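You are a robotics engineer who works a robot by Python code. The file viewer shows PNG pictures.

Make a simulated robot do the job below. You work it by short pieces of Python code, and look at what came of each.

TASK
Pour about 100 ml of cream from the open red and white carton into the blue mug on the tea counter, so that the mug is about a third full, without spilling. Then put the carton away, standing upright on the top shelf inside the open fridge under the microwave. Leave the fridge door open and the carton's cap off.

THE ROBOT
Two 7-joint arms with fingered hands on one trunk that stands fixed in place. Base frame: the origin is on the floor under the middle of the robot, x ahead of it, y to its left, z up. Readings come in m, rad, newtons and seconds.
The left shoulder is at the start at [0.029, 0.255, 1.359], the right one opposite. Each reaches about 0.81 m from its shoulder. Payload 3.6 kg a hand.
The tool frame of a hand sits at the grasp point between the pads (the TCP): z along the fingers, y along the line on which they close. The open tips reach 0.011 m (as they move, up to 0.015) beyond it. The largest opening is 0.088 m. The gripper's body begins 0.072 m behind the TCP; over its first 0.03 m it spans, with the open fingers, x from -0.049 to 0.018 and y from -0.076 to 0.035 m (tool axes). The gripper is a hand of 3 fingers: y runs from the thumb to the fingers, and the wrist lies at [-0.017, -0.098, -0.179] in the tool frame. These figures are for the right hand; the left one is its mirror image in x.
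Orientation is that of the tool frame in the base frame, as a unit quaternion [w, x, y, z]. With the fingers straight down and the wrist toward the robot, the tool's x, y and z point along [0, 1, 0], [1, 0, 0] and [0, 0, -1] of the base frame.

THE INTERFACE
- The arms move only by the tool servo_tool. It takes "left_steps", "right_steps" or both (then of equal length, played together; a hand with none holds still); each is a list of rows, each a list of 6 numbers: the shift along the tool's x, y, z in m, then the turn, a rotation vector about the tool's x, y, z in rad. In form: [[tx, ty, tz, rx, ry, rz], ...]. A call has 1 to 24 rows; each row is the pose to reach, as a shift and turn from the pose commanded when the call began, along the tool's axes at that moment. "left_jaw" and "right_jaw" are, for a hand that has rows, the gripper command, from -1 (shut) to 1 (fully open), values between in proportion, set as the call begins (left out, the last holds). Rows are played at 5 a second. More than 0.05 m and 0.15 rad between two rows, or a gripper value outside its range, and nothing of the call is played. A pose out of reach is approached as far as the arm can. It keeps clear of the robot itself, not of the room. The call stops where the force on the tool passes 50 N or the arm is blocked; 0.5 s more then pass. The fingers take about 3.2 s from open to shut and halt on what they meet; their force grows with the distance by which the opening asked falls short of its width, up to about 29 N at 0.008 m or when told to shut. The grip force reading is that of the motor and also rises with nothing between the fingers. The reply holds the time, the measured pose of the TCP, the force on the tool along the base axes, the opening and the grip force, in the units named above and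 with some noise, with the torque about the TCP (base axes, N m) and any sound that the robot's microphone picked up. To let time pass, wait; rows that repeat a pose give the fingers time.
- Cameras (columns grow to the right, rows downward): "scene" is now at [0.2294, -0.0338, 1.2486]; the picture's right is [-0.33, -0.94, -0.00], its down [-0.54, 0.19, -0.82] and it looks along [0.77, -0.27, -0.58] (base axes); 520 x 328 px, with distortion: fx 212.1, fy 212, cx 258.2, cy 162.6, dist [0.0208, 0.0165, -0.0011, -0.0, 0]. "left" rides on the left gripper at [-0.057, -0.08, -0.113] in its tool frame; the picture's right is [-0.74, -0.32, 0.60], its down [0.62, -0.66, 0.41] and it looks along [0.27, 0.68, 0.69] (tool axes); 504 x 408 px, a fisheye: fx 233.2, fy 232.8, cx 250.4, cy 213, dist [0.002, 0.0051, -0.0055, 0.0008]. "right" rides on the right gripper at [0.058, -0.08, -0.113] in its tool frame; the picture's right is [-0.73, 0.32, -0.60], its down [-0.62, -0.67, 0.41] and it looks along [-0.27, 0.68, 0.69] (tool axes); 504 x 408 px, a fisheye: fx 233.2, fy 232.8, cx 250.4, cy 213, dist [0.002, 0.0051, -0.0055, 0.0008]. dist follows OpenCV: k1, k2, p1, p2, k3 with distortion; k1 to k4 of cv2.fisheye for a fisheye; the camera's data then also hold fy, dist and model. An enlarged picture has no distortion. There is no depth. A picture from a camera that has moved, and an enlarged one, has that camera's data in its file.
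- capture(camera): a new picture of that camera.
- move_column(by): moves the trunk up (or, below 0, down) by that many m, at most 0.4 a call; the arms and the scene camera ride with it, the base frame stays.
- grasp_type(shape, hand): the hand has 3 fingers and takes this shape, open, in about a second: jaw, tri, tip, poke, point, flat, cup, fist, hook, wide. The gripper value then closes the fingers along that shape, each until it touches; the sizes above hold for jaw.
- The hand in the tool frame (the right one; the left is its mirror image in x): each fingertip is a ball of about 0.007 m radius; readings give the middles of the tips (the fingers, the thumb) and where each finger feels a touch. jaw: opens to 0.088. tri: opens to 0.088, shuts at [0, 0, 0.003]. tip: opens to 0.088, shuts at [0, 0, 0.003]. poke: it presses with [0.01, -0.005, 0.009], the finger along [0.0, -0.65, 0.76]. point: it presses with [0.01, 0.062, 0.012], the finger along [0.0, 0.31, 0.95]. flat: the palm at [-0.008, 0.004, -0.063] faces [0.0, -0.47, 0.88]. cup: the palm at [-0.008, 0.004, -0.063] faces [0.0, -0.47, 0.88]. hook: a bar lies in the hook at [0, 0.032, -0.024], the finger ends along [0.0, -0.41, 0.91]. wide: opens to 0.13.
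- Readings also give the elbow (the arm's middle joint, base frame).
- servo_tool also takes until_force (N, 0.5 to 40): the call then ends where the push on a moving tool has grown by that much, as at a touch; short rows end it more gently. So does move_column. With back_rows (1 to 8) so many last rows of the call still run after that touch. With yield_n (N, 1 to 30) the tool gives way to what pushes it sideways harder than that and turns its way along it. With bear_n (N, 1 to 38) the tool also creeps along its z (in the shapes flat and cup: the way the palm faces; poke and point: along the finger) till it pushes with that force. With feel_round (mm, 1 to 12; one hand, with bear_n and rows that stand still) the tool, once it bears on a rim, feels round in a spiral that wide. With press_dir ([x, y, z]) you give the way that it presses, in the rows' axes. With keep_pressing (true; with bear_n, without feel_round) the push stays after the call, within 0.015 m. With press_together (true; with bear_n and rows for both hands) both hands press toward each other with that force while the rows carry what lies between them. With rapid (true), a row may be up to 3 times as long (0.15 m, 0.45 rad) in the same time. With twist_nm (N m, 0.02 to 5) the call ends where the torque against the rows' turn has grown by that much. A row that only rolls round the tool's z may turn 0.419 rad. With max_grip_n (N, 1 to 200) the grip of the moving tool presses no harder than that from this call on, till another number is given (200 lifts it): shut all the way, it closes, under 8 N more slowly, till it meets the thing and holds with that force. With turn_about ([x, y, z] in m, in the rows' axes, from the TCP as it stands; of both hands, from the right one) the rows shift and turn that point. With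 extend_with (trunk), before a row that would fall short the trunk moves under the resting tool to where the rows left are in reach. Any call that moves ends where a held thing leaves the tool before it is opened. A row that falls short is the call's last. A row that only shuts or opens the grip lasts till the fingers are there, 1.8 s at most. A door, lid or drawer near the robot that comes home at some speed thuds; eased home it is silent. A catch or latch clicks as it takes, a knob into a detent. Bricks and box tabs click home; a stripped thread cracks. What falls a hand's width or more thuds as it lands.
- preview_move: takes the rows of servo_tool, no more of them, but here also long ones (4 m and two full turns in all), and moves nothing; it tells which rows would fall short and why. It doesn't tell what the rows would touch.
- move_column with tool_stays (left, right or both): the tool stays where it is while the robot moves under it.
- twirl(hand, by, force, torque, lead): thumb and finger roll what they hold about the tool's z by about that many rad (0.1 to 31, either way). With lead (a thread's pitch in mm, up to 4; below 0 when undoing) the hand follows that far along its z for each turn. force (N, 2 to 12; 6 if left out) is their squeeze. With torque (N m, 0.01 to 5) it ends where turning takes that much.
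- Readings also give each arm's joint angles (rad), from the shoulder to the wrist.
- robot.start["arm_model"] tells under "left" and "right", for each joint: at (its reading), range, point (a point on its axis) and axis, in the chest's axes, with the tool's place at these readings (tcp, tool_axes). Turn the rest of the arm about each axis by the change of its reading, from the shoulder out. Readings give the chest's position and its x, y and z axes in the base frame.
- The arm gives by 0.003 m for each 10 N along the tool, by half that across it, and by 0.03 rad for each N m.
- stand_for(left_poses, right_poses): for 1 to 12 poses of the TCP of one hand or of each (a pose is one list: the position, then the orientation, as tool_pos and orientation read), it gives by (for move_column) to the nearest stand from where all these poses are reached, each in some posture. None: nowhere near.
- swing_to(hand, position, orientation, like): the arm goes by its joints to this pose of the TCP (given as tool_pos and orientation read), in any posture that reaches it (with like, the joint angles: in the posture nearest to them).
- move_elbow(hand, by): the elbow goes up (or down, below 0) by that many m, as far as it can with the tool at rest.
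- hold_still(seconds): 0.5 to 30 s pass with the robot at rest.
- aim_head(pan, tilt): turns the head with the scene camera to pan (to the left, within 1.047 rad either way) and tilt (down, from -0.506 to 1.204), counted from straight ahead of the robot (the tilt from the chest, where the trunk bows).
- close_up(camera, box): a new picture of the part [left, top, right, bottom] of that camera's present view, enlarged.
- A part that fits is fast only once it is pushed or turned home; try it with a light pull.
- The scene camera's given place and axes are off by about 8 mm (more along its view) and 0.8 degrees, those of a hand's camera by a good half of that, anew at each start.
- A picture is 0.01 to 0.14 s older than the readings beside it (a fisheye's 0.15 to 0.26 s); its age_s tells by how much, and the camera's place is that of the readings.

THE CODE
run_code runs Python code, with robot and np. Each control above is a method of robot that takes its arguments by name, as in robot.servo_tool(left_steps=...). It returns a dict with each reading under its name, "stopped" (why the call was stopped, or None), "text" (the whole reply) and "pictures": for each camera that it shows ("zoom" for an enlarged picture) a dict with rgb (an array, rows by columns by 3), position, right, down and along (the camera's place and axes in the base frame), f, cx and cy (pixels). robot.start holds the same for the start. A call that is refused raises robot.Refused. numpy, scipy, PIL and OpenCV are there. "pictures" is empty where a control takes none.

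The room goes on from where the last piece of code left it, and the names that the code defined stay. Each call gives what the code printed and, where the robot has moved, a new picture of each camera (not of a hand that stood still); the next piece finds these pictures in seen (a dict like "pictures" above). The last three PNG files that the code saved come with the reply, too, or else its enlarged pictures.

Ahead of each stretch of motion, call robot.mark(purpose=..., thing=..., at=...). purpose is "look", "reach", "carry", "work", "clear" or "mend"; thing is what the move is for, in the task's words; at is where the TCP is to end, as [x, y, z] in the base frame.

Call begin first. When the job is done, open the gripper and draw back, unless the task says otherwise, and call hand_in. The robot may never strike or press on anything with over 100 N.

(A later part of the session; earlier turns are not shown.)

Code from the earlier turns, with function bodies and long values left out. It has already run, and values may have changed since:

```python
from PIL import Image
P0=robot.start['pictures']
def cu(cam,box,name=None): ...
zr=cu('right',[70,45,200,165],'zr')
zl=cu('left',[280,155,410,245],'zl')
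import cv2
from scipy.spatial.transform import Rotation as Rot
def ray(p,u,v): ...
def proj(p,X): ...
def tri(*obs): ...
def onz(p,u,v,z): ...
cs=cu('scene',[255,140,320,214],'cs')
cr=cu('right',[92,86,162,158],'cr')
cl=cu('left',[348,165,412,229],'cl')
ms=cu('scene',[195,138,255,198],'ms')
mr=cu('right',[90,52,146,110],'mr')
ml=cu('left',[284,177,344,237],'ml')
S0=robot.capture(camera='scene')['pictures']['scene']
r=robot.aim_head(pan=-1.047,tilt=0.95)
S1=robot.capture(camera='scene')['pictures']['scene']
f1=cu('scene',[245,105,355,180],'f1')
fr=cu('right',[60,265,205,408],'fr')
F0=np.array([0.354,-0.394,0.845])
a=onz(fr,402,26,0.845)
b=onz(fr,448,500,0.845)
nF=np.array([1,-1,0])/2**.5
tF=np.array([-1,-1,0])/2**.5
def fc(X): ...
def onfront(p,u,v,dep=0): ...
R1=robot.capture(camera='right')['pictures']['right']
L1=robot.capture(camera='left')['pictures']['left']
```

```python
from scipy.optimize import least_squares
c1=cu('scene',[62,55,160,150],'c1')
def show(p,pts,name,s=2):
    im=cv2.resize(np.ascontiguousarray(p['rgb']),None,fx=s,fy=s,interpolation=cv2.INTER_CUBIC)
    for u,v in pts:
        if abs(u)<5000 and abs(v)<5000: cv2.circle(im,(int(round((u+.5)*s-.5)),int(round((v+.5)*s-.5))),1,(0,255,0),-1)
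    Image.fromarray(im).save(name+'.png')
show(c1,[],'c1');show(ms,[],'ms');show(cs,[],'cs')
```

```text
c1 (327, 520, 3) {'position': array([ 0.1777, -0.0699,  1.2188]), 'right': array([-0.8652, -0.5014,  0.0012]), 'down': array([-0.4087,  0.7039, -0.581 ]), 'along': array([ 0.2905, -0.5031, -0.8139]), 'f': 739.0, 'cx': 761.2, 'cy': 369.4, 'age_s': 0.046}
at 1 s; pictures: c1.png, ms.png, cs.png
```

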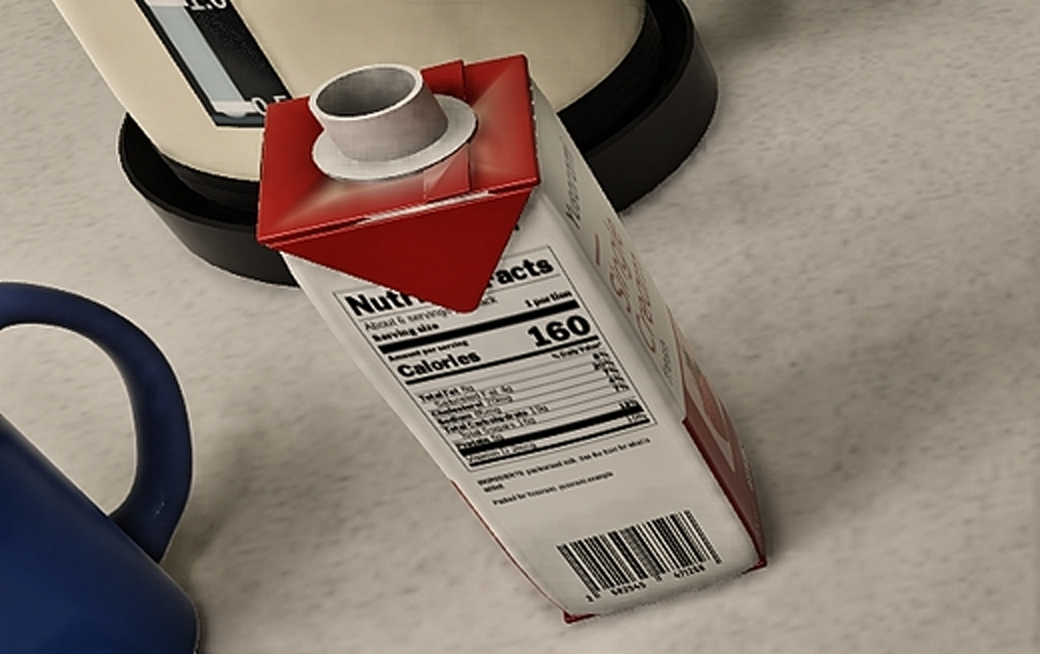

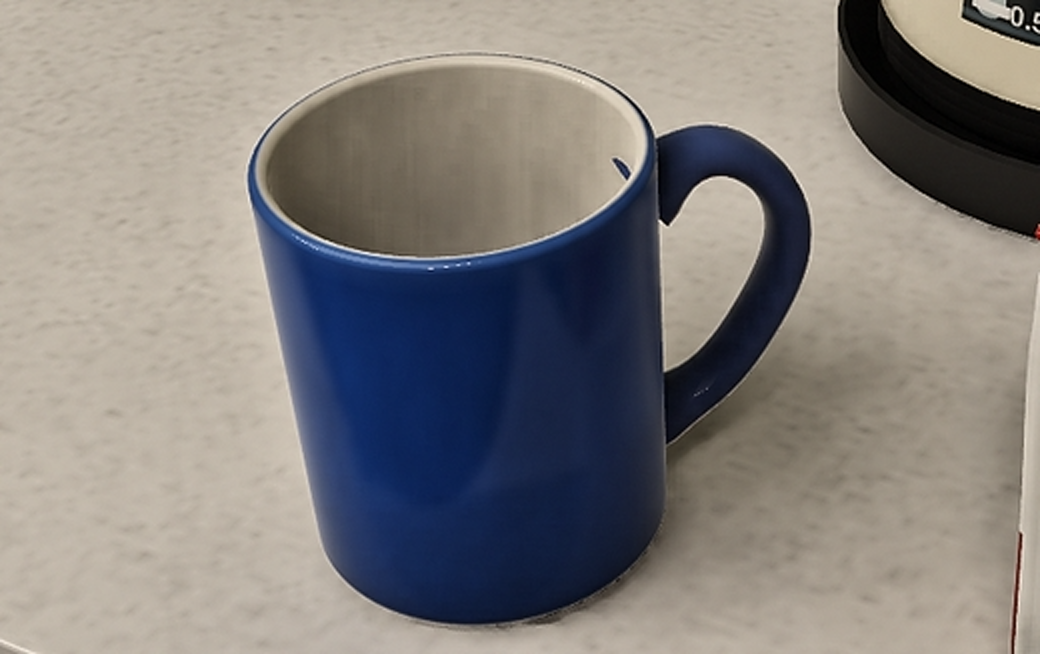

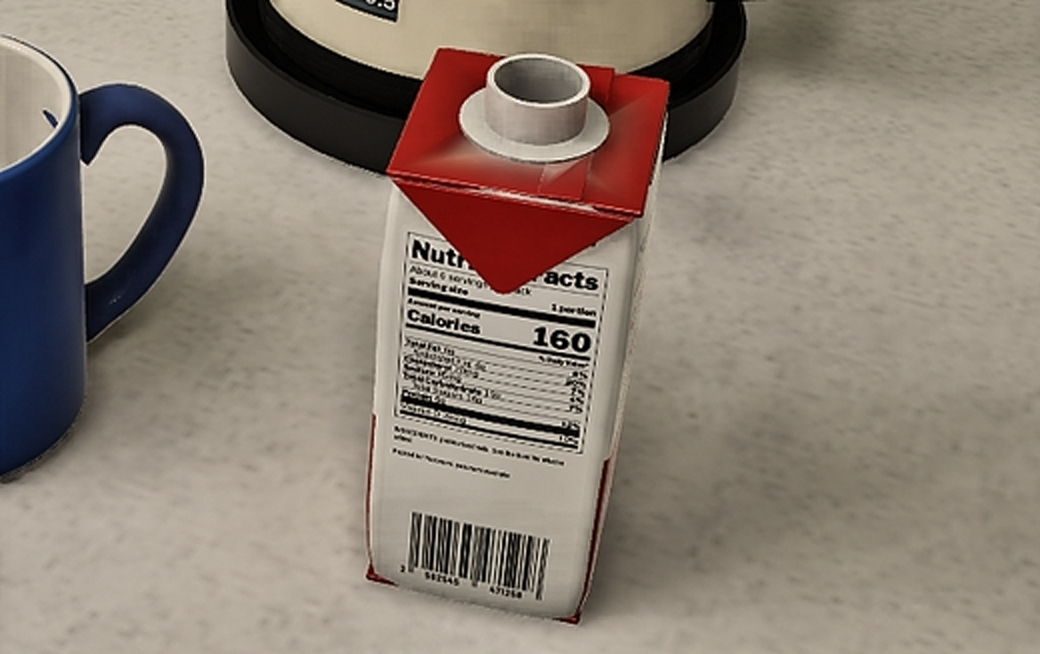

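```python
def adj(p,e):
    q=dict(p);R=np.c_[p['right'],p['down'],p['along']]
    R2=R@Rot.from_rotvec(e[3:6]).as_matrix()
    q['position']=np.array(p['position'])+R@e[:3];q['right'],q['down'],q['along']=R2.T
    return q
h=lambda u,v:(u/2-.25,v/2-.25)
# carton pts: a = far(+)/near(-), b = left(+)/right(-)
cobs=[(0,cs,'TNL',h(388,170)),(0,cs,'TNR',h(643,210)),(0,cs,'TFR',h(669,81)),(0,cs,'TFL',h(438,48)),(0,cs,'BNL',h(365,578)),(0,cs,'BNR',h(579,623)),(0,cs,'S',h(538,80)),
(0,c1,'TNL',h(257,236)),(0,c1,'TNR',h(539,177)),(0,c1,'TFR',h(526,55)),(0,c1,'TFL',h(267,103)),(0,c1,'BNL',h(567,623)),(0,c1,'BNR',h(766,566)),(0,c1,'S',h(366,93)),
(1,cr,'TNL',(172,90)),(1,cr,'TNR',(218,219)),(1,cr,'TFR',(394,247)),(1,cr,'TFL',(347,131)),(1,cr,'BNR',(183,450)),(1,cr,'BFR',(324,453)),(1,cr,'BNL',(147,347)),(1,cr,'S',(292,144)),
(2,cl,'TNL',(90,293)),(2,cl,'TNR',(309,265)),(2,cl,'TFR',(293,98)),(2,cl,'TFL',(86,139)),(2,cl,'BNR',(356,428)),(2,cl,'BNL',(176,440)),(2,cl,'S',(184,176))]
def cpt(c,n):
    x,y,yaw,w,d,H,hs,z0=c
    A=np.array([np.cos(yaw),np.sin(yaw),0]);B=np.array([-np.sin(yaw),np.cos(yaw),0]);o=np.array([x,y,z0])
    if n=='S': return o+[0,0,H+hs]
    return o+[0,0,H*(n[0]=='T')]+A*d/2*(1 if n[1]=='F' else -1)+B*w/2*(1 if n[2]=='L' else -1)
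# mug rim (blue/white boundary), bottom outline
rim=[(0,ms,h(*q)) for q in [(256,168),(275,212),(330,244),(420,260),(510,250),(590,217),(637,175),(648,138),(625,97),(560,64),(475,54),(380,68),(300,106)]]
rim+=[(1,mr,q) for q in [(160,142),(167,123),(195,113),(250,122),(320,160),(375,210),(396,252),(383,273),(345,277),(290,261),(230,228),(180,183)]]
rim+=[(2,ml,q) for q in [(41,250),(58,185),(110,122),(205,83),(265,99),(303,145),(308,190),(285,255),(230,314),(140,342),(90,328),(55,295)]]
bot=[(0,ms,h(*q)) for q in [(345,582),(400,612),(480,623),(560,609),(620,574),(652,538)]]+[(2,ml,q) for q in [(250,455),(295,460),(350,444),(400,402),(426,350)]]
free={'cap':[(0,S0,(221,129.3)),(1,zr,(460,267)),(2,zl,(25,85))],
'cc':[(0,S1,(208.7,157)),(1,R1,(67.2,202.3)),(2,L1,(442.7,262.5))],
'cb':[(0,S0,(363,122)),(0,S1,(184.5,15.7)),(2,L1,(420.3,64.3))],
'ff':[(0,S0,(340+555/8-.5,228+262/8-.5)),(0,f1,(87,100)),(1,fr,(402,26)),(2,L1,(491,224.3))]}
def unpack(x): return x[:18].reshape(3,6),x[18:26],x[26:31],x[31:].reshape(-1,3)
def oz(p,u,v,z):
    o,d=ray(p,u,v);return o+d*(z-o[2])/d[2]
def res(x):
    E,c,m,Fp=unpack(x);r=[]
    for i,s in enumerate((1,.55,.55)):
        r+=list(E[i]/(s*np.array([.005,.005,.008,.009,.009,.009])))
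    def pr(i,p,X,uv,sg):
        o,d=ray(adj(p,E[i]),*uv);v=X-o;v/=np.linalg.norm(v);return list((v-d)/sg)
    for i,p,n,uv in cobs: r+=pr(i,p,cpt(c,n),uv,.002)
    for i,p,uv in rim: X=oz(adj(p,E[i]),*uv,m[2]);r.append((np.hypot(*(X[:2]-m[:2]))-m[3])/.001)
    for i,p,uv in bot: X=oz(adj(p,E[i]),*uv,c[7]+.003);r.append((np.hypot(*(X[:2]-m[:2]))-m[4])/.0015)
    r.append((m[4]-m[3]-.001)/.001)
    for X,(k,ob) in zip(Fp,free.items()):
        for i,p,uv in ob: r+=pr(i,p,X,uv,.003)
        if k in('cc','cb'): r.append((X[2]-c[7])/.001)
        if k=='cap': r.append((X[2]-c[7]-.006)/.002)
    return np.array(r)
x0=np.r_[np.zeros(18),.529,-.205,-.63,.052,.054,.12,.011,.912,.617,-.087,1.009,.036,.038,.905,-.141,.92,.368,-.23,.91,.812,-.674,.91,.354,-.394,.845]
sol=least_squares(res,x0,x_scale=.01);E,cart,mug,Fp=unpack(sol.x)
np.set_printoptions(suppress=True,precision=4,linewidth=150)
sd=np.sqrt(np.diag(np.linalg.inv(sol.jac.T@sol.jac)))
print(sol.cost,len(sol.fun));print(E);print(cart,np.degrees(cart[2]));print(mug);print(Fp);print(sd[18:31])
th=np.linspace(0,2*np.pi,90)
circ=lambda c,r,z:np.c_[c[0]+r*np.cos(th),c[1]+r*np.sin(th),np.full(len(th),z)]
show(ml,proj(adj(ml,E[2]),np.r_[circ(mug,mug[3]-.002,mug[2]-.002),circ(mug,mug[3]-.002,cart[7]+.008)]),'ml')
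```

```text
16.804085919436954 196
[[ 0.0004 -0.0044  0.0017  0.0034  0.0114 -0.0013]
 [-0.0011 -0.0011  0.0047 -0.0031  0.005   0.002 ]
 [-0.0031  0.0001 -0.0021 -0.0051 -0.0051  0.0026]]
[ 0.5304 -0.2066 -0.6263  0.0519  0.052   0.1197  0.011   0.9154] -35.88494515985984
[ 0.6229 -0.089   1.0096  0.0376  0.0372]
[[ 0.9083 -0.1443  0.9217]
 [ 0.3691 -0.2329  0.9152]
 [ 0.803  -0.6692  0.9154]
 [ 0.3555 -0.3979  0.8518]]
[0.0038 0.0017 0.0066 0.0006 0.0007 0.0011 0.0006 0.0048 0.0047 0.0016 0.0042 0.0004 0.0008]
at 1 s; pictures: ml.png
```

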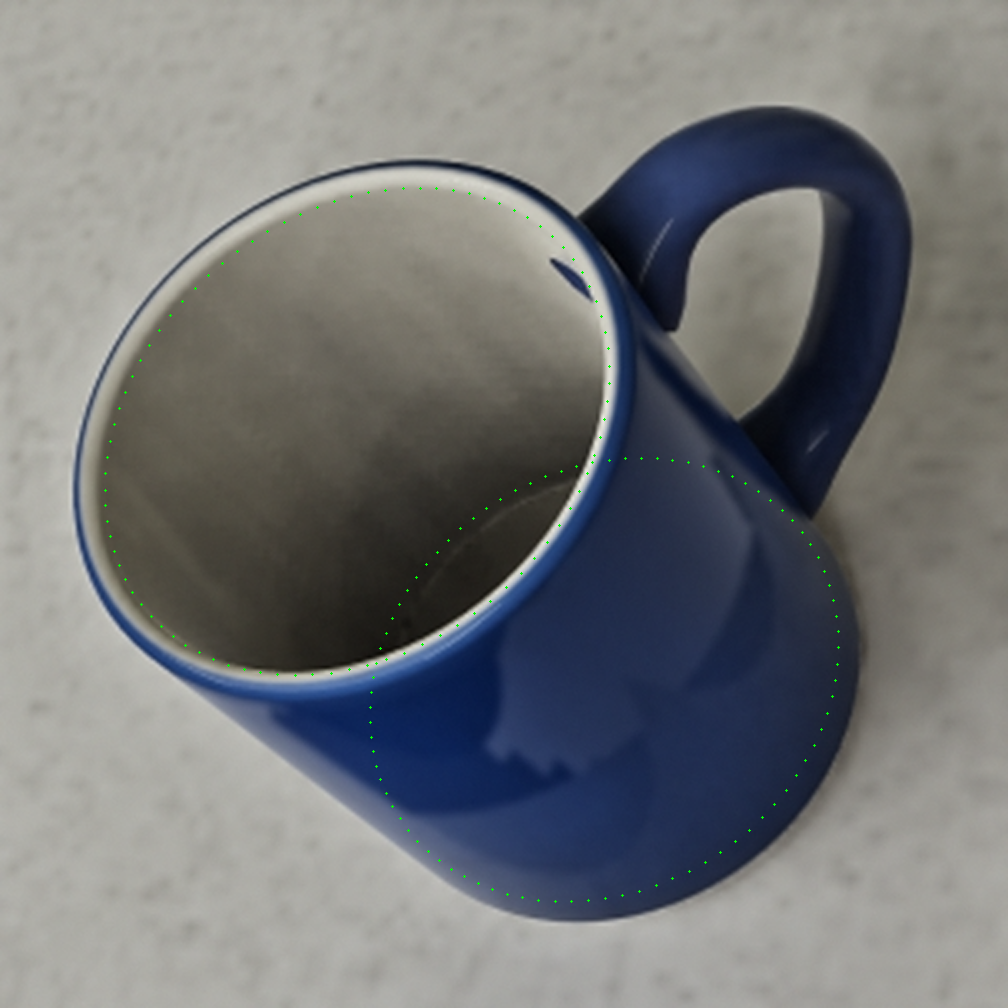

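```python
def Rq(q): return Rot.from_quat([q[1],q[2],q[3],q[0]])
def qR(R): q=R.as_quat();return [float(q[3]),float(q[0]),float(q[1]),float(q[2])]
def side(head,tilt):
    a=np.radians(head);z=np.array([np.cos(a),np.sin(a),0]);x=np.array([0,0,1.]);y=np.cross(z,x)
    return Rot.from_matrix(np.c_[x,y,z])*Rot.from_rotvec([0,-np.radians(tilt),0])
Rg=side(54.1,8);print(Rg.as_matrix())
pg=np.array([.5304,-.2066,.915+.062])
print('switch',tri((adj(zr,E[1]),442,402),(adj(zl,E[2]),332,104)),'kettle knob',tri((adj(S0,E[0]),285,63),(adj(R1,E[1]),248,58.5),(adj(L1,E[2]),316,68)))
print('mw corner',onz(adj(S1,E[0]),263,86.5,.86))
AM=robot.start['arm_model']['right']
def fk(q,chest=(0.0119,-0.003,1.3589),ax=None,AM=AM):
    if ax is None: ax=np.array(robot.start['chest axes'])
    R=np.eye(3);t=np.zeros(3);pts=[]
    for i in range(7):
        p=np.array(AM['point'][i]);a=np.array(AM['axis'][i]);pts.append(R@p+t)
        Ri=Rot.from_rotvec(a/np.linalg.norm(a)*(q[i]-AM['at'][i])).as_matrix()
        t=R@(p-Ri@p)+t;R=R@Ri
    C=np.array(ax).T
    return C@(R@AM['tcp']+t)+chest,Rot.from_matrix(C@R@np.array(AM['tool_axes']).T),np.array(pts)@C.T+chest
q0=np.array(robot.start['right_joint angles']);print(fk(q0)[0],fk(q0)[2])
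def rows_to(p0,R0,poses): return [list(map(float,np.r_[R0.inv().apply(p-p0),(R0.inv()*R).as_rotvec()])) for p,R in poses]
pc=np.array([0.319,-0.4461,1.1991]);Rc=Rq([-0.001,0.707,0.707,0.0])
ppre=pg-Rg.apply([0,0,.075])
aH=Rg.apply([0,.622,.783]);aH[2]=0;aH/=np.linalg.norm(aH);dP=np.array([-aH[1],aH[0],0]);print(aH,dP)
Rp=Rot.from_rotvec(-aH*np.radians(90))*Rg
pp=np.r_[mug[:2],1.058]-dP*.08
print(robot.preview_move(right_steps=rows_to(pc,Rc,[(ppre,Rg),(pg,Rg),(pg+[0,0,.05],Rg),(pp,Rp)]))['text'])
F0=np.array([.3555,-.3979,.85]);a=np.radians(-46.3);nF=np.array([np.cos(a),np.sin(a),0]);tF=np.array([nF[1],-nF[0],0])
def fw(t,n,z): return np.r_[(F0+t*tF+n*nF)[:2],z]
for hd in (-10,-25,-46,-60):
  for t in (.2,.28,.35):
    print(hd,t,robot.stand_for(right_poses=[list(map(float,fw(t,.13,.66)))+qR(side(hd,8)),list(map(float,fw(t,-.07,.69)))+qR(side(hd,8))])['text'])
```

```text
[[ 0.0816  0.81    0.5807]
 [ 0.1127 -0.5864  0.8022]
 [ 0.9903  0.     -0.1392]]
switch (array([ 0.6421, -0.2773,  0.9514]), [0.0007, 0.0007]) kettle knob (array([ 0.7544, -0.2949,  1.15  ]), [0.001, 0.0009, 0.0013])
mw corner [ 0.4237 -0.5356  0.86  ]
[ 0.3168 -0.4458  1.2016] [[ 0.029  -0.1878  1.3592]
 [ 0.029  -0.2559  1.3592]
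 [ 0.0203 -0.3135  1.4325]
 [ 0.0237 -0.4629  1.5944]
 [ 0.0962 -0.4786  1.5324]
 [ 0.2189 -0.4625  1.3805]
 [ 0.252  -0.4626  1.3366]]
[0.9643 0.2649 0.    ] [-0.2649  0.9643  0.    ]
every row is in reach
right fingertips at the last pose, as now bent (base frame): [[0.675, -0.147, 1.097], [0.678, -0.166, 1.099], [0.614, -0.174, 1.019]]
-10 0.2 by: -0.3
-10 0.28 by: -0.4
-10 0.35 by: -0.4
-25 0.2 by: -0.3
-25 0.28 by: -0.3
-25 0.35 by: -0.4
-46 0.2 by: -0.3
-46 0.28 by: -0.3
-46 0.35 by: -0.3
-60 0.2 by: -0.3
-60 0.28 by: -0.3
-60 0.35 by: -0.3
at 1 s; pictures: scene
```

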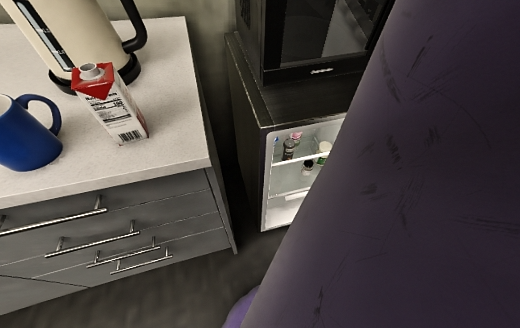

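```python
from scipy.spatial.transform import Slerp
def ease(n): s=np.arange(1,n+1)/n;return s*s*(3-2*s)
def line(p0,R0,p1,R1,n,via=None,e=True):
    ss=ease(n) if e else np.arange(1,n+1)/n;rv=(R0.inv()*R1).as_rotvec();out=[]
    for s in ss:
        p=p0+(p1-p0)*s if via is None else (1-s)**2*p0+2*s*(1-s)*np.array(via)+s*s*p1
        out.append((p,R0*Rot.from_rotvec(rv*s)))
    return out
KEYS=['time_s','stopped','right_tool_pos','right_orientation','right_wrist_force','right_wrist_torque','right_finger_gap','right_gripper_force','right_joint angles','right_elbow','chest position']
def brief(r): print({k:r.get(k) for k in KEYS})
def go(poses,quiet=False,**kw):
    global pc,Rc,last
    r=robot.servo_tool(right_steps=rows_to(pc,Rc,poses),**kw);last=r
    pc,Rc=poses[-1]
    if r['stopped']: print('STOPPED',r['text']);pc=np.array(r['right_tool_pos']);Rc=Rq(r['right_orientation'])
    elif not quiet: brief(r);print('err',np.array(r['right_tool_pos'])-pc,(Rq(r['right_orientation'])*Rc.inv()).as_rotvec())
    return r
robot.mark(purpose='reach',thing='red and white carton',at=pg.tolist())
robot.aim_head(pan=-0.34,tilt=0.61)
path=line(pc,Rc,ppre,Rg,20,via=ppre-Rg.apply([0,0,.09])+[0,0,.05])
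print(robot.preview_move(right_steps=rows_to(pc,Rc,path))['text'])
r=go(path);print(r['text'])
```

```text
every row is in reach
right fingertips at the last pose, as now bent (base frame): [[0.53, -0.292, 0.999], [0.529, -0.295, 0.979], [0.446, -0.235, 0.989]]
{'time_s': 7.9, 'stopped': None, 'right_tool_pos': [0.487, -0.266, 0.9891], 'right_orientation': [-0.298, 0.673, 0.345, 0.582], 'right_wrist_force': [0.1, -0.2, -0.5], 'right_wrist_torque': [0.01, 0.01, 0.0], 'right_finger_gap': 0.0877, 'right_gripper_force': 0.0, 'right_joint angles': [-0.098, 0.459, -0.175, 1.593, -0.677, 0.141, 2.573], 'right_elbow': [0.0211, -0.3892, 1.0742], 'chest position': [0.012, -0.0011, 1.3601]}
err [0.0001 0.0008 0.0017] [-0.0046  0.0028  0.0028]
time_s: 7.9
left_tool_pos: [0.409, -0.0638, 1.2736]
left_orientation: [-0.001, 0.707, 0.707, -0.001]
left_wrist_force: [0.3, 0.2, 0.7]
left_wrist_torque: [-0.01, 0.01, -0.01]
left_finger_gap: 0.0877
left_gripper_force: 0.1
left_shape: jaw
left_fingertips: [[-0.0099, 0.0506, 0.0035], [0.0098, 0.0508, 0.0038], [-0.0002, -0.0514, 0.0002]]
left_joint angles: [1.676, 0.026, -1.339, 1.789, 1.042, -1.868, 1.614]
left_elbow: [0.3392, 0.2329, 1.3937]
right_tool_pos: [0.487, -0.266, 0.9891]
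right_orientation: [-0.298, 0.673, 0.345, 0.582]
right_wrist_force: [0.1, -0.2, -0.5]
right_wrist_torque: [0.01, 0.01, 0.0]
right_finger_gap: 0.0877
right_gripper_force: 0.0
right_shape: jaw
right_fingertips: [[0.0102, 0.0519, 0.0028], [-0.0105, 0.0507, 0.0029], [0.0003, -0.0521, 0.0006]]
right_joint angles: [-0.098, 0.459, -0.175, 1.593, -0.677, 0.141, 2.573]
right_elbow: [0.0211, -0.3892, 1.0742]
right joints allow a turn about the tool's z of: [1.222, -1.745]
trunk travel left (down, up): [-0.5, 0.257]
chest position: [0.012, -0.0011, 1.3601]
chest axes: [[0.9997, 0.0, -0.0255], [0.0, 1.0, 0.001], [0.0255, -0.001, 0.9997]]
head pan, tilt: [-0.342, 0.613]
at 8 s; pictures: scene, right
```

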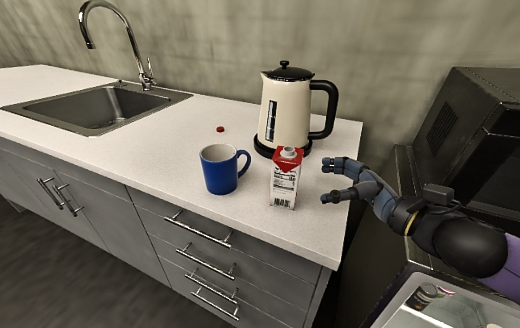

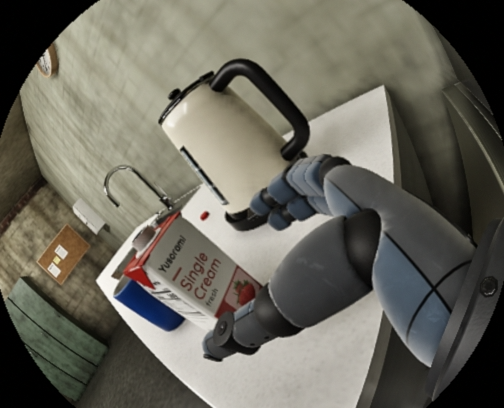

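```python
r=robot.hold_still(seconds=3);print(r['text']);base0=r
r2=cu('right',[105,195,275,365],'r2')
s2=cu('scene',[255,130,445,240],'s2')
names=['TNL','TNR','TFR','TFL','BNL','BNR','BFR','S']
pm=np.array(r['right_tool_pos']);Rm=Rq(r['right_orientation'])
tips=pm+Rm.apply(r['right_fingertips'])
pts=np.r_[[cpt(cart,n) for n in names],tips]
show(r2,proj(adj(r2,E[1]),pts),'r2');show(s2,proj(adj(s2,E[0]),pts),'s2')
print(proj(adj(r2,E[1]),pts)*2,proj(adj(s2,E[0]),pts)*2)
print(robot.capture(camera='scene')['text'])
```

```text
time_s: 10.9
left_tool_pos: [0.409, -0.0638, 1.2736]
left_orientation: [-0.001, 0.707, 0.707, -0.001]
left_wrist_force: [0.1, 0.5, 0.7]
left_mean force: [0.07, -0.15, -0.08]
left_wrist_torque: [-0.01, -0.01, -0.01]
left_finger_gap: 0.0877
left_gripper_force: 0.0
left_shape: jaw
left_fingertips: [[-0.0099, 0.0506, 0.0035], [0.0098, 0.0508, 0.0038], [-0.0002, -0.0514, 0.0002]]
left_joint angles: [1.676, 0.026, -1.339, 1.789, 1.042, -1.868, 1.614]
left_elbow: [0.3392, 0.2329, 1.3937]
right_tool_pos: [0.487, -0.2662, 0.9889]
right_orientation: [-0.298, 0.673, 0.345, 0.582]
right_wrist_force: [0.1, 0.3, -0.4]
right_mean force: [0.03, 0.12, -0.09]
right_wrist_torque: [0.01, 0.01, 0.0]
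right_finger_gap: 0.0877
right_gripper_force: 0.1
right_shape: jaw
right_fingertips: [[0.0102, 0.0519, 0.0028], [-0.0105, 0.0507, 0.0029], [0.0003, -0.0521, 0.0006]]
right_joint angles: [-0.098, 0.459, -0.175, 1.593, -0.677, 0.141, 2.573]
right_elbow: [0.0211, -0.3892, 1.0742]
trunk travel left (down, up): [-0.5, 0.257]
chest position: [0.012, -0.0011, 1.3601]
chest axes: [[0.9997, 0.0, -0.0255], [0.0, 1.0, 0.001], [0.0255, -0.001, 0.9997]]
head pan, tilt: [-0.342, 0.613]
r2 (504, 504, 3) {'position': array([ 0.363 , -0.3021,  1.0631]), 'right': array([-0.1489, -0.7526, -0.6414]), 'down': array([-0.354 ,  0.6462, -0.6761]), 'along': array([ 0.9233,  0.1265, -0.3627]), 'f': 503.1, 'cx': 439.9, 'cy': 44.8, 'age_s': 0.195}
s2 (327, 520, 3) {'position': array([ 0.2293, -0.0336,  1.2492]), 'right': array([-0.3352, -0.9421, -0.0001]), 'down': array([-0.5439,  0.1936, -0.8165]), 'along': array([ 0.7693, -0.2736, -0.5774]), 'f': 594.5, 'cx': 8.9, 'cy': 100.9, 'age_s': 0.03}
[[ 261.6382  370.4806]
 [ 377.7057  318.6737]
 [ 575.3393   69.5586]
 [ 447.0589  152.8332]
 [ 747.2973  690.2917]
 [ 924.2573  709.6712]
 [ 993.3639  447.9709]
 [ 365.8373  177.9105]
 [ 935.035    33.9508]
 [1016.0316  111.7991]
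 [ 743.8077  703.5934]] [[ 94.8495 181.8449]
 [255.4284 207.9644]
 [272.4817 125.5067]
 [126.8502 104.0832]
 [ 80.8641 440.494 ]
 [216.2295 469.1902]
 [234.1812 376.3263]
 [189.9013 124.7511]
 [383.1474 191.3433]
 [380.9973 238.0094]
 [380.2561 399.9615]]
taken
at 11 s; pictures: scene, r2.png, s2.png
```

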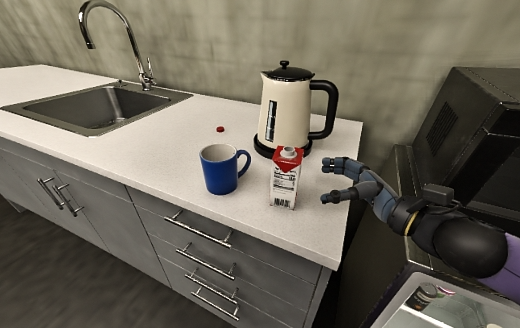

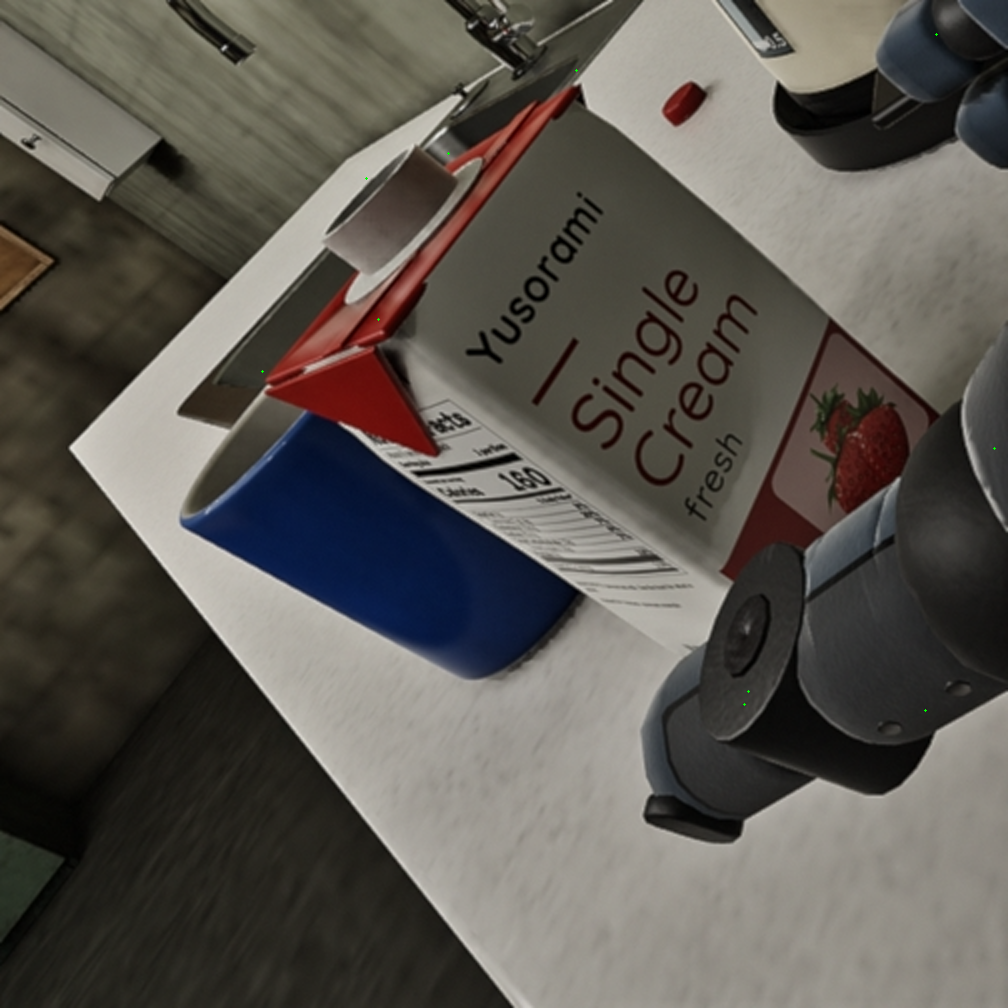

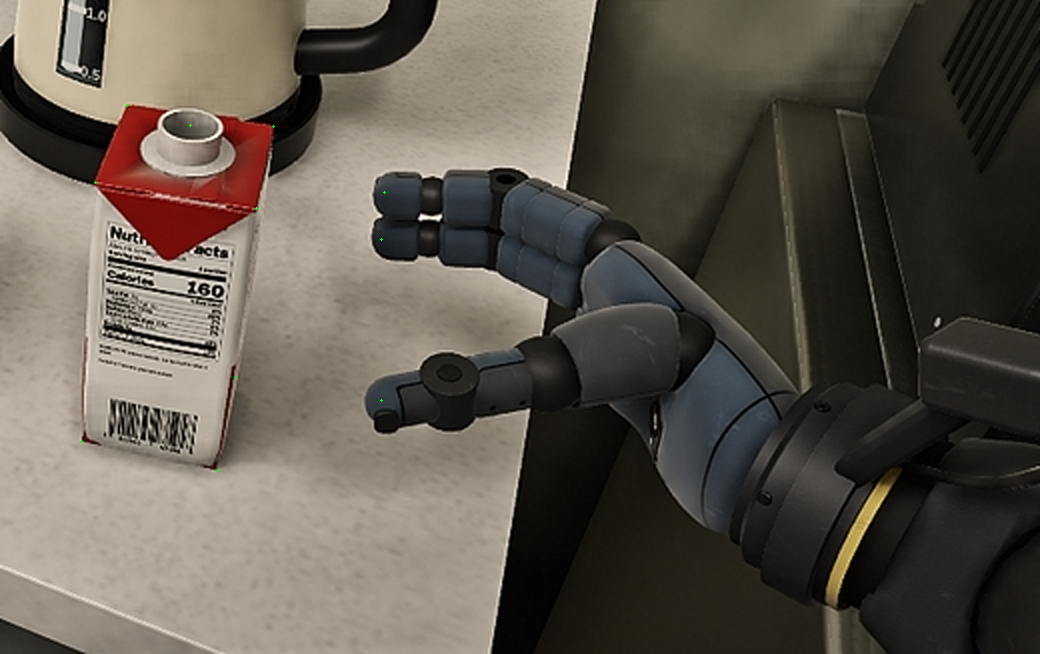

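```python
cobs+=[(1,r2,'TNL',h(266,379)),(1,r2,'TNR',h(381,341)),(1,r2,'TFR',h(578,87)),(1,r2,'S',h(370,193))]
free['cap'].append((1,r2,h(684,103)))
rim+=[(1,r2,h(184,515))]
bot+=[(1,r2,h(*q)) for q in [(500,668),(540,640),(572,606)]]
rim.pop();
known=[(0,s2,tips[2],h(383,401)),(0,s2,tips[0],h(387,193)),(0,s2,tips[1],h(385,238))]
def res2(x):
    r=list(res(x));E=unpack(x)[0]
    for i,p,X,uv in known:
        o,d=ray(adj(p,E[i]),*uv);v=X-o;v/=np.linalg.norm(v);r+=list((v-d)/.005)
    return np.array(r)
sol=least_squares(res2,sol.x,x_scale=.01,loss='soft_l1');E,cart,mug,Fp=unpack(sol.x)
sd=np.sqrt(np.diag(np.linalg.inv(sol.jac.T@sol.jac)))
print(sol.cost,len(sol.fun));print(E);print(cart,np.degrees(cart[2]));print(mug);print(Fp);print(sd[18:31])
```

```text
19.19724010204413 223
[[-0.0008 -0.004   0.0022  0.0028  0.0114 -0.0023]
 [-0.0019 -0.0033  0.0043 -0.0056  0.0051 -0.0001]
 [-0.0033  0.0001 -0.0007 -0.0068 -0.0051  0.0031]]
[ 0.5305 -0.2053 -0.6309  0.0518  0.0518  0.1197  0.011   0.915 ] -36.15033746452854
[ 0.6229 -0.0879  1.009   0.0375  0.0372]
[[ 0.9071 -0.1427  0.921 ]
 [ 0.3695 -0.2317  0.9148]
 [ 0.8024 -0.6666  0.915 ]
 [ 0.3558 -0.3967  0.8515]]
[0.0022 0.0007 0.006  0.0005 0.0005 0.0008 0.0004 0.0021 0.0028 0.0007 0.0018 0.0003 0.0009]
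at 11 s; pictures: none, as the robot has not moved
```

```python
pg=np.array([.5305,-.2053,.978])+Rg.apply([0,0,.002])-[0,.0006,0]
robot.mark(purpose='reach',thing='red and white carton',at=pg.tolist())
r=go(line(pc,Rc,pg,Rg,7))
r=go([(pg,Rg)]*2,right_jaw=-1,max_grip_n=12);print(r['text'])
s3=cu('scene',[240,130,380,220],'s3');r3=cu('right',[120,130,340,360],'r3')
```

```text
{'time_s': 12.9, 'stopped': None, 'right_tool_pos': [0.5316, -0.2031, 0.9796], 'right_orientation': [-0.298, 0.673, 0.346, 0.582], 'right_wrist_force': [0.3, 0.3, -0.1], 'right_wrist_torque': [0.0, 0.0, 0.01], 'right_finger_gap': 0.0877, 'right_gripper_force': 0.1, 'right_joint angles': [0.065, 0.321, -0.278, 1.457, -0.7, 0.08, 2.494], 'right_elbow': [0.0688, -0.3456, 1.061], 'chest position': [0.0123, -0.0009, 1.3601]}
err [-0.0001  0.0012  0.0019] [-0.0058  0.0022  0.0041]
{'time_s': 15.6, 'stopped': None, 'right_tool_pos': [0.5312, -0.2028, 0.9795], 'right_orientation': [-0.298, 0.673, 0.346, 0.582], 'right_wrist_force': [-0.3, 0.3, -0.2], 'right_wrist_torque': [0.0, 0.02, -0.03], 'right_finger_gap': 0.0519, 'right_gripper_force': 12.0, 'right_joint angles': [0.065, 0.319, -0.276, 1.457, -0.7, 0.082, 2.494], 'right_elbow': [0.0688, -0.3456, 1.061], 'chest position': [0.0122, -0.0008, 1.3601]}
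err [-0.0005  0.0015  0.0018] [-0.0058  0.0022  0.0041]
time_s: 15.6
left_tool_pos: [0.4092, -0.0641, 1.2736]
left_orientation: [-0.001, 0.707, 0.707, -0.001]
left_wrist_force: [-0.4, -0.5, -0.7]
left_mean force: [0.04, -0.03, 0.17]
left_wrist_torque: [0.0, -0.01, -0.01]
left_finger_gap: 0.0877
left_gripper_force: 0.1
left_shape: jaw
left_fingertips: [[-0.0099, 0.0506, 0.0035], [0.0098, 0.0508, 0.0038], [-0.0002, -0.0514, 0.0002]]
left_joint angles: [1.676, 0.026, -1.339, 1.791, 1.042, -1.869, 1.616]
left_elbow: [0.3392, 0.2329, 1.3937]
right_tool_pos: [0.5312, -0.2028, 0.9795]
right_orientation: [-0.298, 0.673, 0.346, 0.582]
right_wrist_force: [-0.3, 0.3, -0.2]
right_mean force: [-0.25, 0.16, -0.01]
right_wrist_torque: [0.0, 0.02, -0.03]
right_finger_gap: 0.0519
right_gripper_force: 12.0
right_shape: jaw
right_fingertips: [[0.0099, 0.0368, 0.0042], [-0.0104, 0.0367, 0.0042], [-0.0003, -0.0286, 0.0037]]
right_touch: [[0.0099, 0.032, 0.0033], [-0.0109, 0.0318, 0.0044], [-0.0001, -0.0238, 0.0035]]
right_joint angles: [0.065, 0.319, -0.276, 1.457, -0.7, 0.082, 2.494]
right_elbow: [0.0688, -0.3456, 1.061]
right joints allow a turn about the tool's z of: [3.142, -1.222]
trunk travel left (down, up): [-0.5, 0.257]
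chest position: [0.0122, -0.0008, 1.3601]
chest axes: [[0.9997, 0.0, -0.0256], [0.0, 1.0, 0.0007], [0.0256, -0.0007, 0.9997]]
head pan, tilt: [-0.342, 0.613]
s3 (327, 520, 3) {'position': array([ 0.2295, -0.0333,  1.2491]), 'right': array([-0.3352, -0.9422,  0.0001]), 'down': array([-0.544 ,  0.1934, -0.8165]), 'along': array([ 0.7692, -0.2737, -0.5774]), 'f': 772.1, 'cx': 73.1, 'cy': 118.4, 'age_s': 0.053}
r3 (504, 504, 3) {'position': array([ 0.4056, -0.2403,  1.0532]), 'right': array([-0.1476, -0.7531, -0.6411]), 'down': array([-0.3549,  0.6454, -0.6764]), 'along': array([ 0.9231,  0.1277, -0.3626]), 'f': 400.8, 'cx': 305.9, 'cy': 167.9, 'age_s': 0.219}
at 16 s; pictures: scene, right, s3.png, r3.png
```

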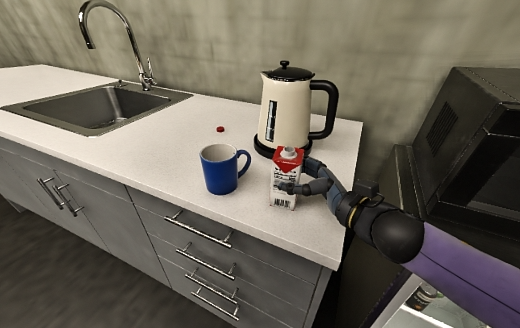

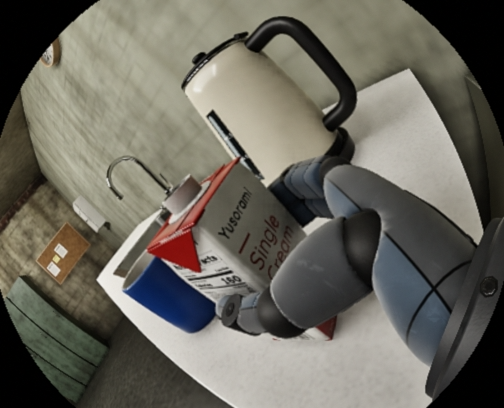

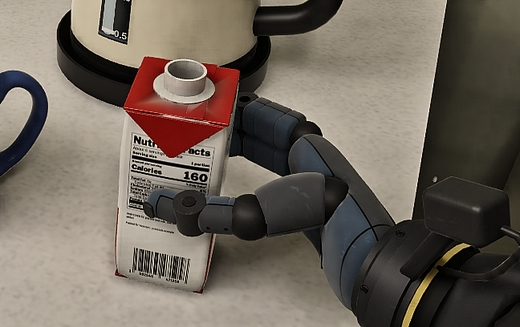

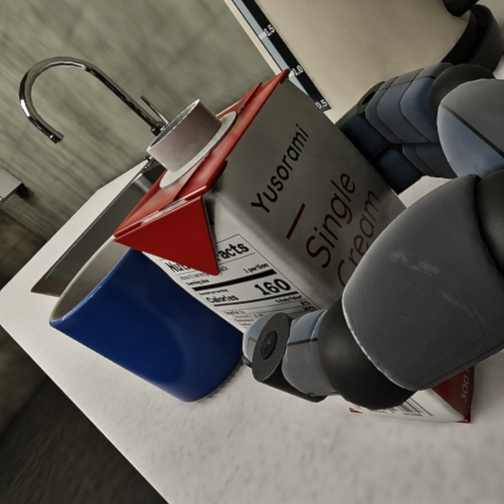

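```python
A=lambda p,i:adj(p,E[i])
hp=tri((A(ms,0),*h(668,224)),(A(ml,2),*h(672,328)));print('handle root',hp)
hp2=tri((A(ms,0),*h(621,167)),(A(ml,2),*h(572,277)));print(hp2)
hd=hp2[0][:2]-mug[:2];hd/=np.linalg.norm(hd);print(np.degrees(np.arctan2(hd[1],hd[0])))
def onplane(p,u,v,o0,n):
    o,d=ray(p,u,v);return o+d*((o0-o)@n)/(d@n)
nh=np.array([-hd[1],hd[0],0]);M=np.r_[mug[:2],0]
H=np.array([onplane(A(ms,0),*h(*q),M,nh) for q in [(660,136),(715,125),(770,147),(803,190),(811,240),(790,320),(740,390),(670,442)]])
print(np.c_[(H-M)[:,:2]@hd,H[:,2]])
kb=np.array([oz(A(zl,2),*q,.915) for q in [(170,112),(215,134),(270,136),(380,88),(408,50)]]+[oz(A(r2,1),*h(*q),.915) for q in [(790,140),(850,170),(920,160)]]+[oz(A(zr,1),*q,.915) for q in [(450,432),(500,460)]])
k=least_squares(lambda c:np.hypot(*(kb[:,:2]-c[:2]).T)-c[2],[.75,-.3,.1]).x;print('kettle',k)
show(s3,proj(A(s3,0),[cpt(cart,n) for n in names]),'s3');show(r3,proj(A(r3,1),[cpt(cart,n) for n in names]),'r3')
```

```text
handle root (array([ 0.6173, -0.128 ,  0.9865]), [0.0007, 0.0007])
(array([ 0.6281, -0.122 ,  0.9948]), [0.0001, 0.0001])
-81.38514644251677
[[0.0436 0.9996]
 [0.056  0.9988]
 [0.0685 0.9897]
 [0.0762 0.9765]
 [0.078  0.9628]
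 [0.0725 0.9428]
 [0.0596 0.9276]
 [0.0419 0.9192]]
kettle [ 0.753  -0.3065  0.0966]
at 16 s; pictures: s3.png, r3.png
```

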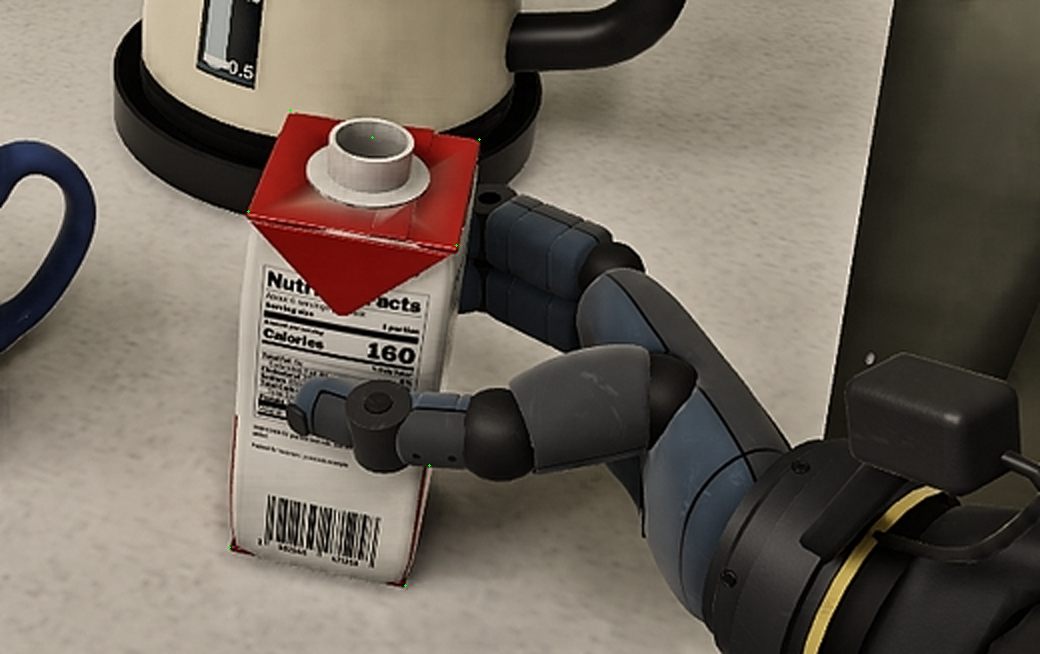

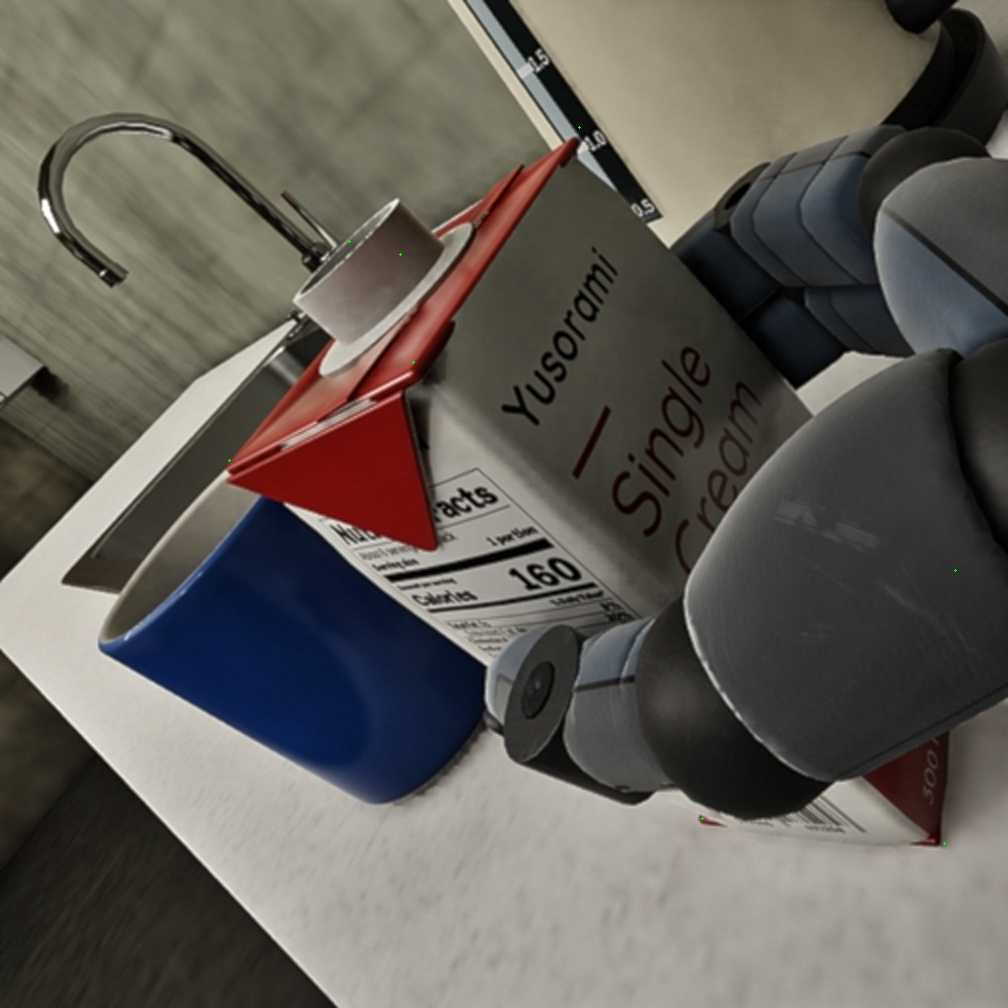

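```python
pm=np.array(r['right_tool_pos']);Rm=Rq(r['right_orientation'])
Rcar=Rot.from_euler('z',cart[2]);ocar=np.array([cart[0]-.0005,cart[1],cart[7]])
Rct=Rm.inv()*Rcar;oct_=Rm.inv().apply(ocar-pm);print(oct_,Rct.as_matrix())
Rup=Rm  # tool orientation at which the carton is upright
HEAD=82.
dP=np.array([np.cos(np.radians(HEAD)),np.sin(np.radians(HEAD)),0]);aH=np.array([dP[1],-dP[0],0])
Ry=Rot.from_euler('z',HEAD-105.4,degrees=True)*Rup
lipt=Rm.inv().apply(ocar+[0,0,.131]-pm)+Ry.inv().apply(dP*.0095);print('lip',lipt)
def Rt(th): return Rot.from_rotvec(-aH*np.radians(th))*Ry
cloud=[circ(mug,rr,z) for rr in (.036,.0395) for z in np.arange(1.009,.915,-.004)]
Hh=np.array([H[i]+(H[i+1]-H[i])*s for i in range(len(H)-1) for s in np.linspace(0,1,5)])
cloud=np.vstack(cloud+[Hh+nh*s for s in(-.007,0,.007)])
hs=[([0,-.029,.004],.011),([0,-.036,-.015],.014),([0,-.036,-.04],.014),([0,-.03,-.06],.018),([.01,.037,.004],.01),([-.01,.037,.004],.01)]
def clear(p,R):
    ct=R.inv().apply(cloud-p);cc=Rct.inv().apply(ct-oct_)-[0,0,.06]
    q=np.abs(cc)-[.027,.027,.06];d=np.linalg.norm(np.maximum(q,0),axis=1)+np.minimum(q.max(1),0)
    return min([d.min()]+[np.linalg.norm(ct-c,axis=1).min()-rr for c,rr in hs])
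def ppose(th,back,z):
    R=Rt(th);return np.r_[mug[:2],z]-dP*back-R.apply(lipt),R
g=np.stack(np.meshgrid(np.linspace(-.0255,.0255,40),np.linspace(-.0255,.0255,40),np.linspace(.001,.119,90)),-1).reshape(-1,3);gt=Rct.apply(g)+oct_
def vol(th): return (Rt(th).apply(gt-lipt)[:,2]<0).mean()*.052**2*.119*1e6
for t_,b in [(0,.085),(15,.06),(30,.035),(40,.02),(45,.014),(50,.012),(55,.012),(60,.012),(65,.012),(70,.012),(75,.012),(80,.012),(85,.012),(90,.012),(95,.012)]:
    z=1.15
    while clear(*ppose(t_,b,z-.001))>.007 and z>1.0: z-=.001
    print(t_,b,round(z,3),round(vol(t_)),ppose(t_,b,z)[0])
```

```text
[-0.0642  0.0004  0.0066] [[-0.0028  0.1451  0.9894]
 [ 1.      0.0085  0.0016]
 [-0.0082  0.9894 -0.1451]]
lip [ 0.0663 -0.0068 -0.0065]
0 0.085 1.136 322 [ 0.6119 -0.1797  1.0695]
15 0.06 1.127 322 [ 0.613  -0.1717  1.0647]
30 0.035 1.105 318 [ 0.6144 -0.1621  1.0511]
40 0.02 1.094 312 [ 0.6152 -0.1559  1.0478]
45 0.014 1.088 307 [ 0.6155 -0.1538  1.0462]
50 0.012 1.079 302 [ 0.6153 -0.1552  1.0419]
55 0.012 1.072 295 [ 0.6149 -0.1582  1.0399]
60 0.012 1.066 285 [ 0.6145 -0.1608  1.0392]
65 0.012 1.061 273 [ 0.6143 -0.1629  1.0396]
70 0.012 1.057 253 [ 0.614  -0.1645  1.0412]
75 0.012 1.053 224 [ 0.6139 -0.1656  1.0429]
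80 0.012 1.05 183 [ 0.6138 -0.1662  1.0457]
85 0.012 1.047 135 [ 0.6138 -0.1663  1.0486]
90 0.012 1.045 90 [ 0.6138 -0.1659  1.0524]
95 0.012 1.043 54 [ 0.6139 -0.165   1.0562]
at 16 s; pictures: none, as the robot has not moved
```

```python
dR=Rg*Rup.inv()  # commanded vs measured offset
p1=np.array([.595,-.192,1.062])
path=line(pc,Rc,p1,Ry,10,via=pc+[0,0,.075])
print([round(clear(*q),3) for q in path])
robot.mark(purpose='carry',thing='red and white carton to the blue mug',at=p1.tolist())
r=go(path)
r=robot.hold_still(seconds=4);print(r['text']);w0=r
s4=cu('scene',[190,85,340,200],'s4');r4=cu('right',[120,130,340,360],'r4');l4=cu('left',[270,110,410,240],'l4')
```

```text
[np.float64(0.069), np.float64(0.069), np.float64(0.068), np.float64(0.064), np.float64(0.059), np.float64(0.052), np.float64(0.043), np.float64(0.033), np.float64(0.025), np.float64(0.022)]
{'time_s': 18.0, 'stopped': None, 'right_tool_pos': [0.594, -0.1904, 1.0632], 'right_orientation': [-0.173, 0.729, 0.202, 0.631], 'right_wrist_force': [-0.6, -0.2, -3.1], 'right_wrist_torque': [0.01, -0.01, 0.0], 'right_finger_gap': 0.0519, 'right_gripper_force': 12.6, 'right_joint angles': [0.199, 0.117, -0.307, 1.595, -0.857, -0.499, 2.492], 'right_elbow': [0.1108, -0.2832, 1.0564], 'chest position': [0.0128, -0.001, 1.359]}
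err [-0.001   0.0016  0.0012] [-0.0004 -0.0014 -0.0016]
time_s: 22.0
left_tool_pos: [0.4094, -0.0639, 1.2736]
left_orientation: [-0.001, 0.707, 0.707, -0.001]
left_wrist_force: [0.1, -0.3, -0.5]
left_mean force: [-0.03, 0.28, 0.1]
left_wrist_torque: [0.0, 0.0, -0.03]
left_finger_gap: 0.0877
left_gripper_force: 0.0
left_shape: jaw
left_fingertips: [[-0.0099, 0.0506, 0.0035], [0.0098, 0.0508, 0.0038], [-0.0002, -0.0514, 0.0002]]
left_joint angles: [1.677, 0.024, -1.339, 1.791, 1.044, -1.869, 1.616]
left_elbow: [0.3392, 0.2329, 1.3937]
right_tool_pos: [0.5939, -0.1906, 1.0631]
right_orientation: [-0.173, 0.729, 0.202, 0.631]
right_wrist_force: [-0.3, -0.5, -3.1]
right_mean force: [0.09, 0.02, -3.03]
right_wrist_torque: [0.02, -0.02, 0.02]
right_finger_gap: 0.0517
right_gripper_force: 11.7
right_shape: jaw
right_fingertips: [[0.0099, 0.0368, 0.0042], [-0.0104, 0.0367, 0.0042], [-0.0003, -0.0286, 0.0037]]
right_touch: [[0.0103, 0.0323, 0.0027], [-0.0097, 0.0326, 0.0043], [-0.0006, -0.023, 0.003]]
right_joint angles: [0.199, 0.117, -0.307, 1.595, -0.857, -0.499, 2.492]
right_elbow: [0.1108, -0.2832, 1.0564]
trunk travel left (down, up): [-0.5, 0.257]
chest position: [0.0128, -0.001, 1.359]
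chest axes: [[0.9997, 0.0, -0.0262], [0.0, 1.0, 0.0006], [0.0262, -0.0006, 0.9997]]
head pan, tilt: [-0.342, 0.613]
s4 (327, 520, 3) {'position': array([ 0.2301, -0.0332,  1.2487]), 'right': array([-0.3352, -0.9421,  0.0004]), 'down': array([-0.5444,  0.1933, -0.8162]), 'along': array([ 0.7689, -0.2738, -0.5777]), 'f': 605.0, 'cx': 240.6, 'cy': 220.5, 'age_s': 0.054}
r4 (504, 504, 3) {'position': array([ 0.4652, -0.1744,  1.1382]), 'right': array([-0.4344, -0.6344, -0.6394]), 'down': array([-0.0677,  0.7309, -0.6792]), 'along': array([ 0.8982, -0.2517, -0.3604]), 'f': 400.8, 'cx': 305.9, 'cy': 167.9, 'age_s': 0.219}
l4 (504, 504, 3) {'position': array([ 0.3284, -0.1229,  1.3853]), 'right': array([-0.319 , -0.7341, -0.5996]), 'down': array([-0.6663,  0.6236, -0.409 ]), 'along': array([ 0.6741,  0.269 , -0.6879]), 'f': 627.6, 'cx': -53.5, 'cy': 388.3, 'age_s': 0.171}
at 22 s; pictures: scene, right, s4.png, r4.png, l4.png
```

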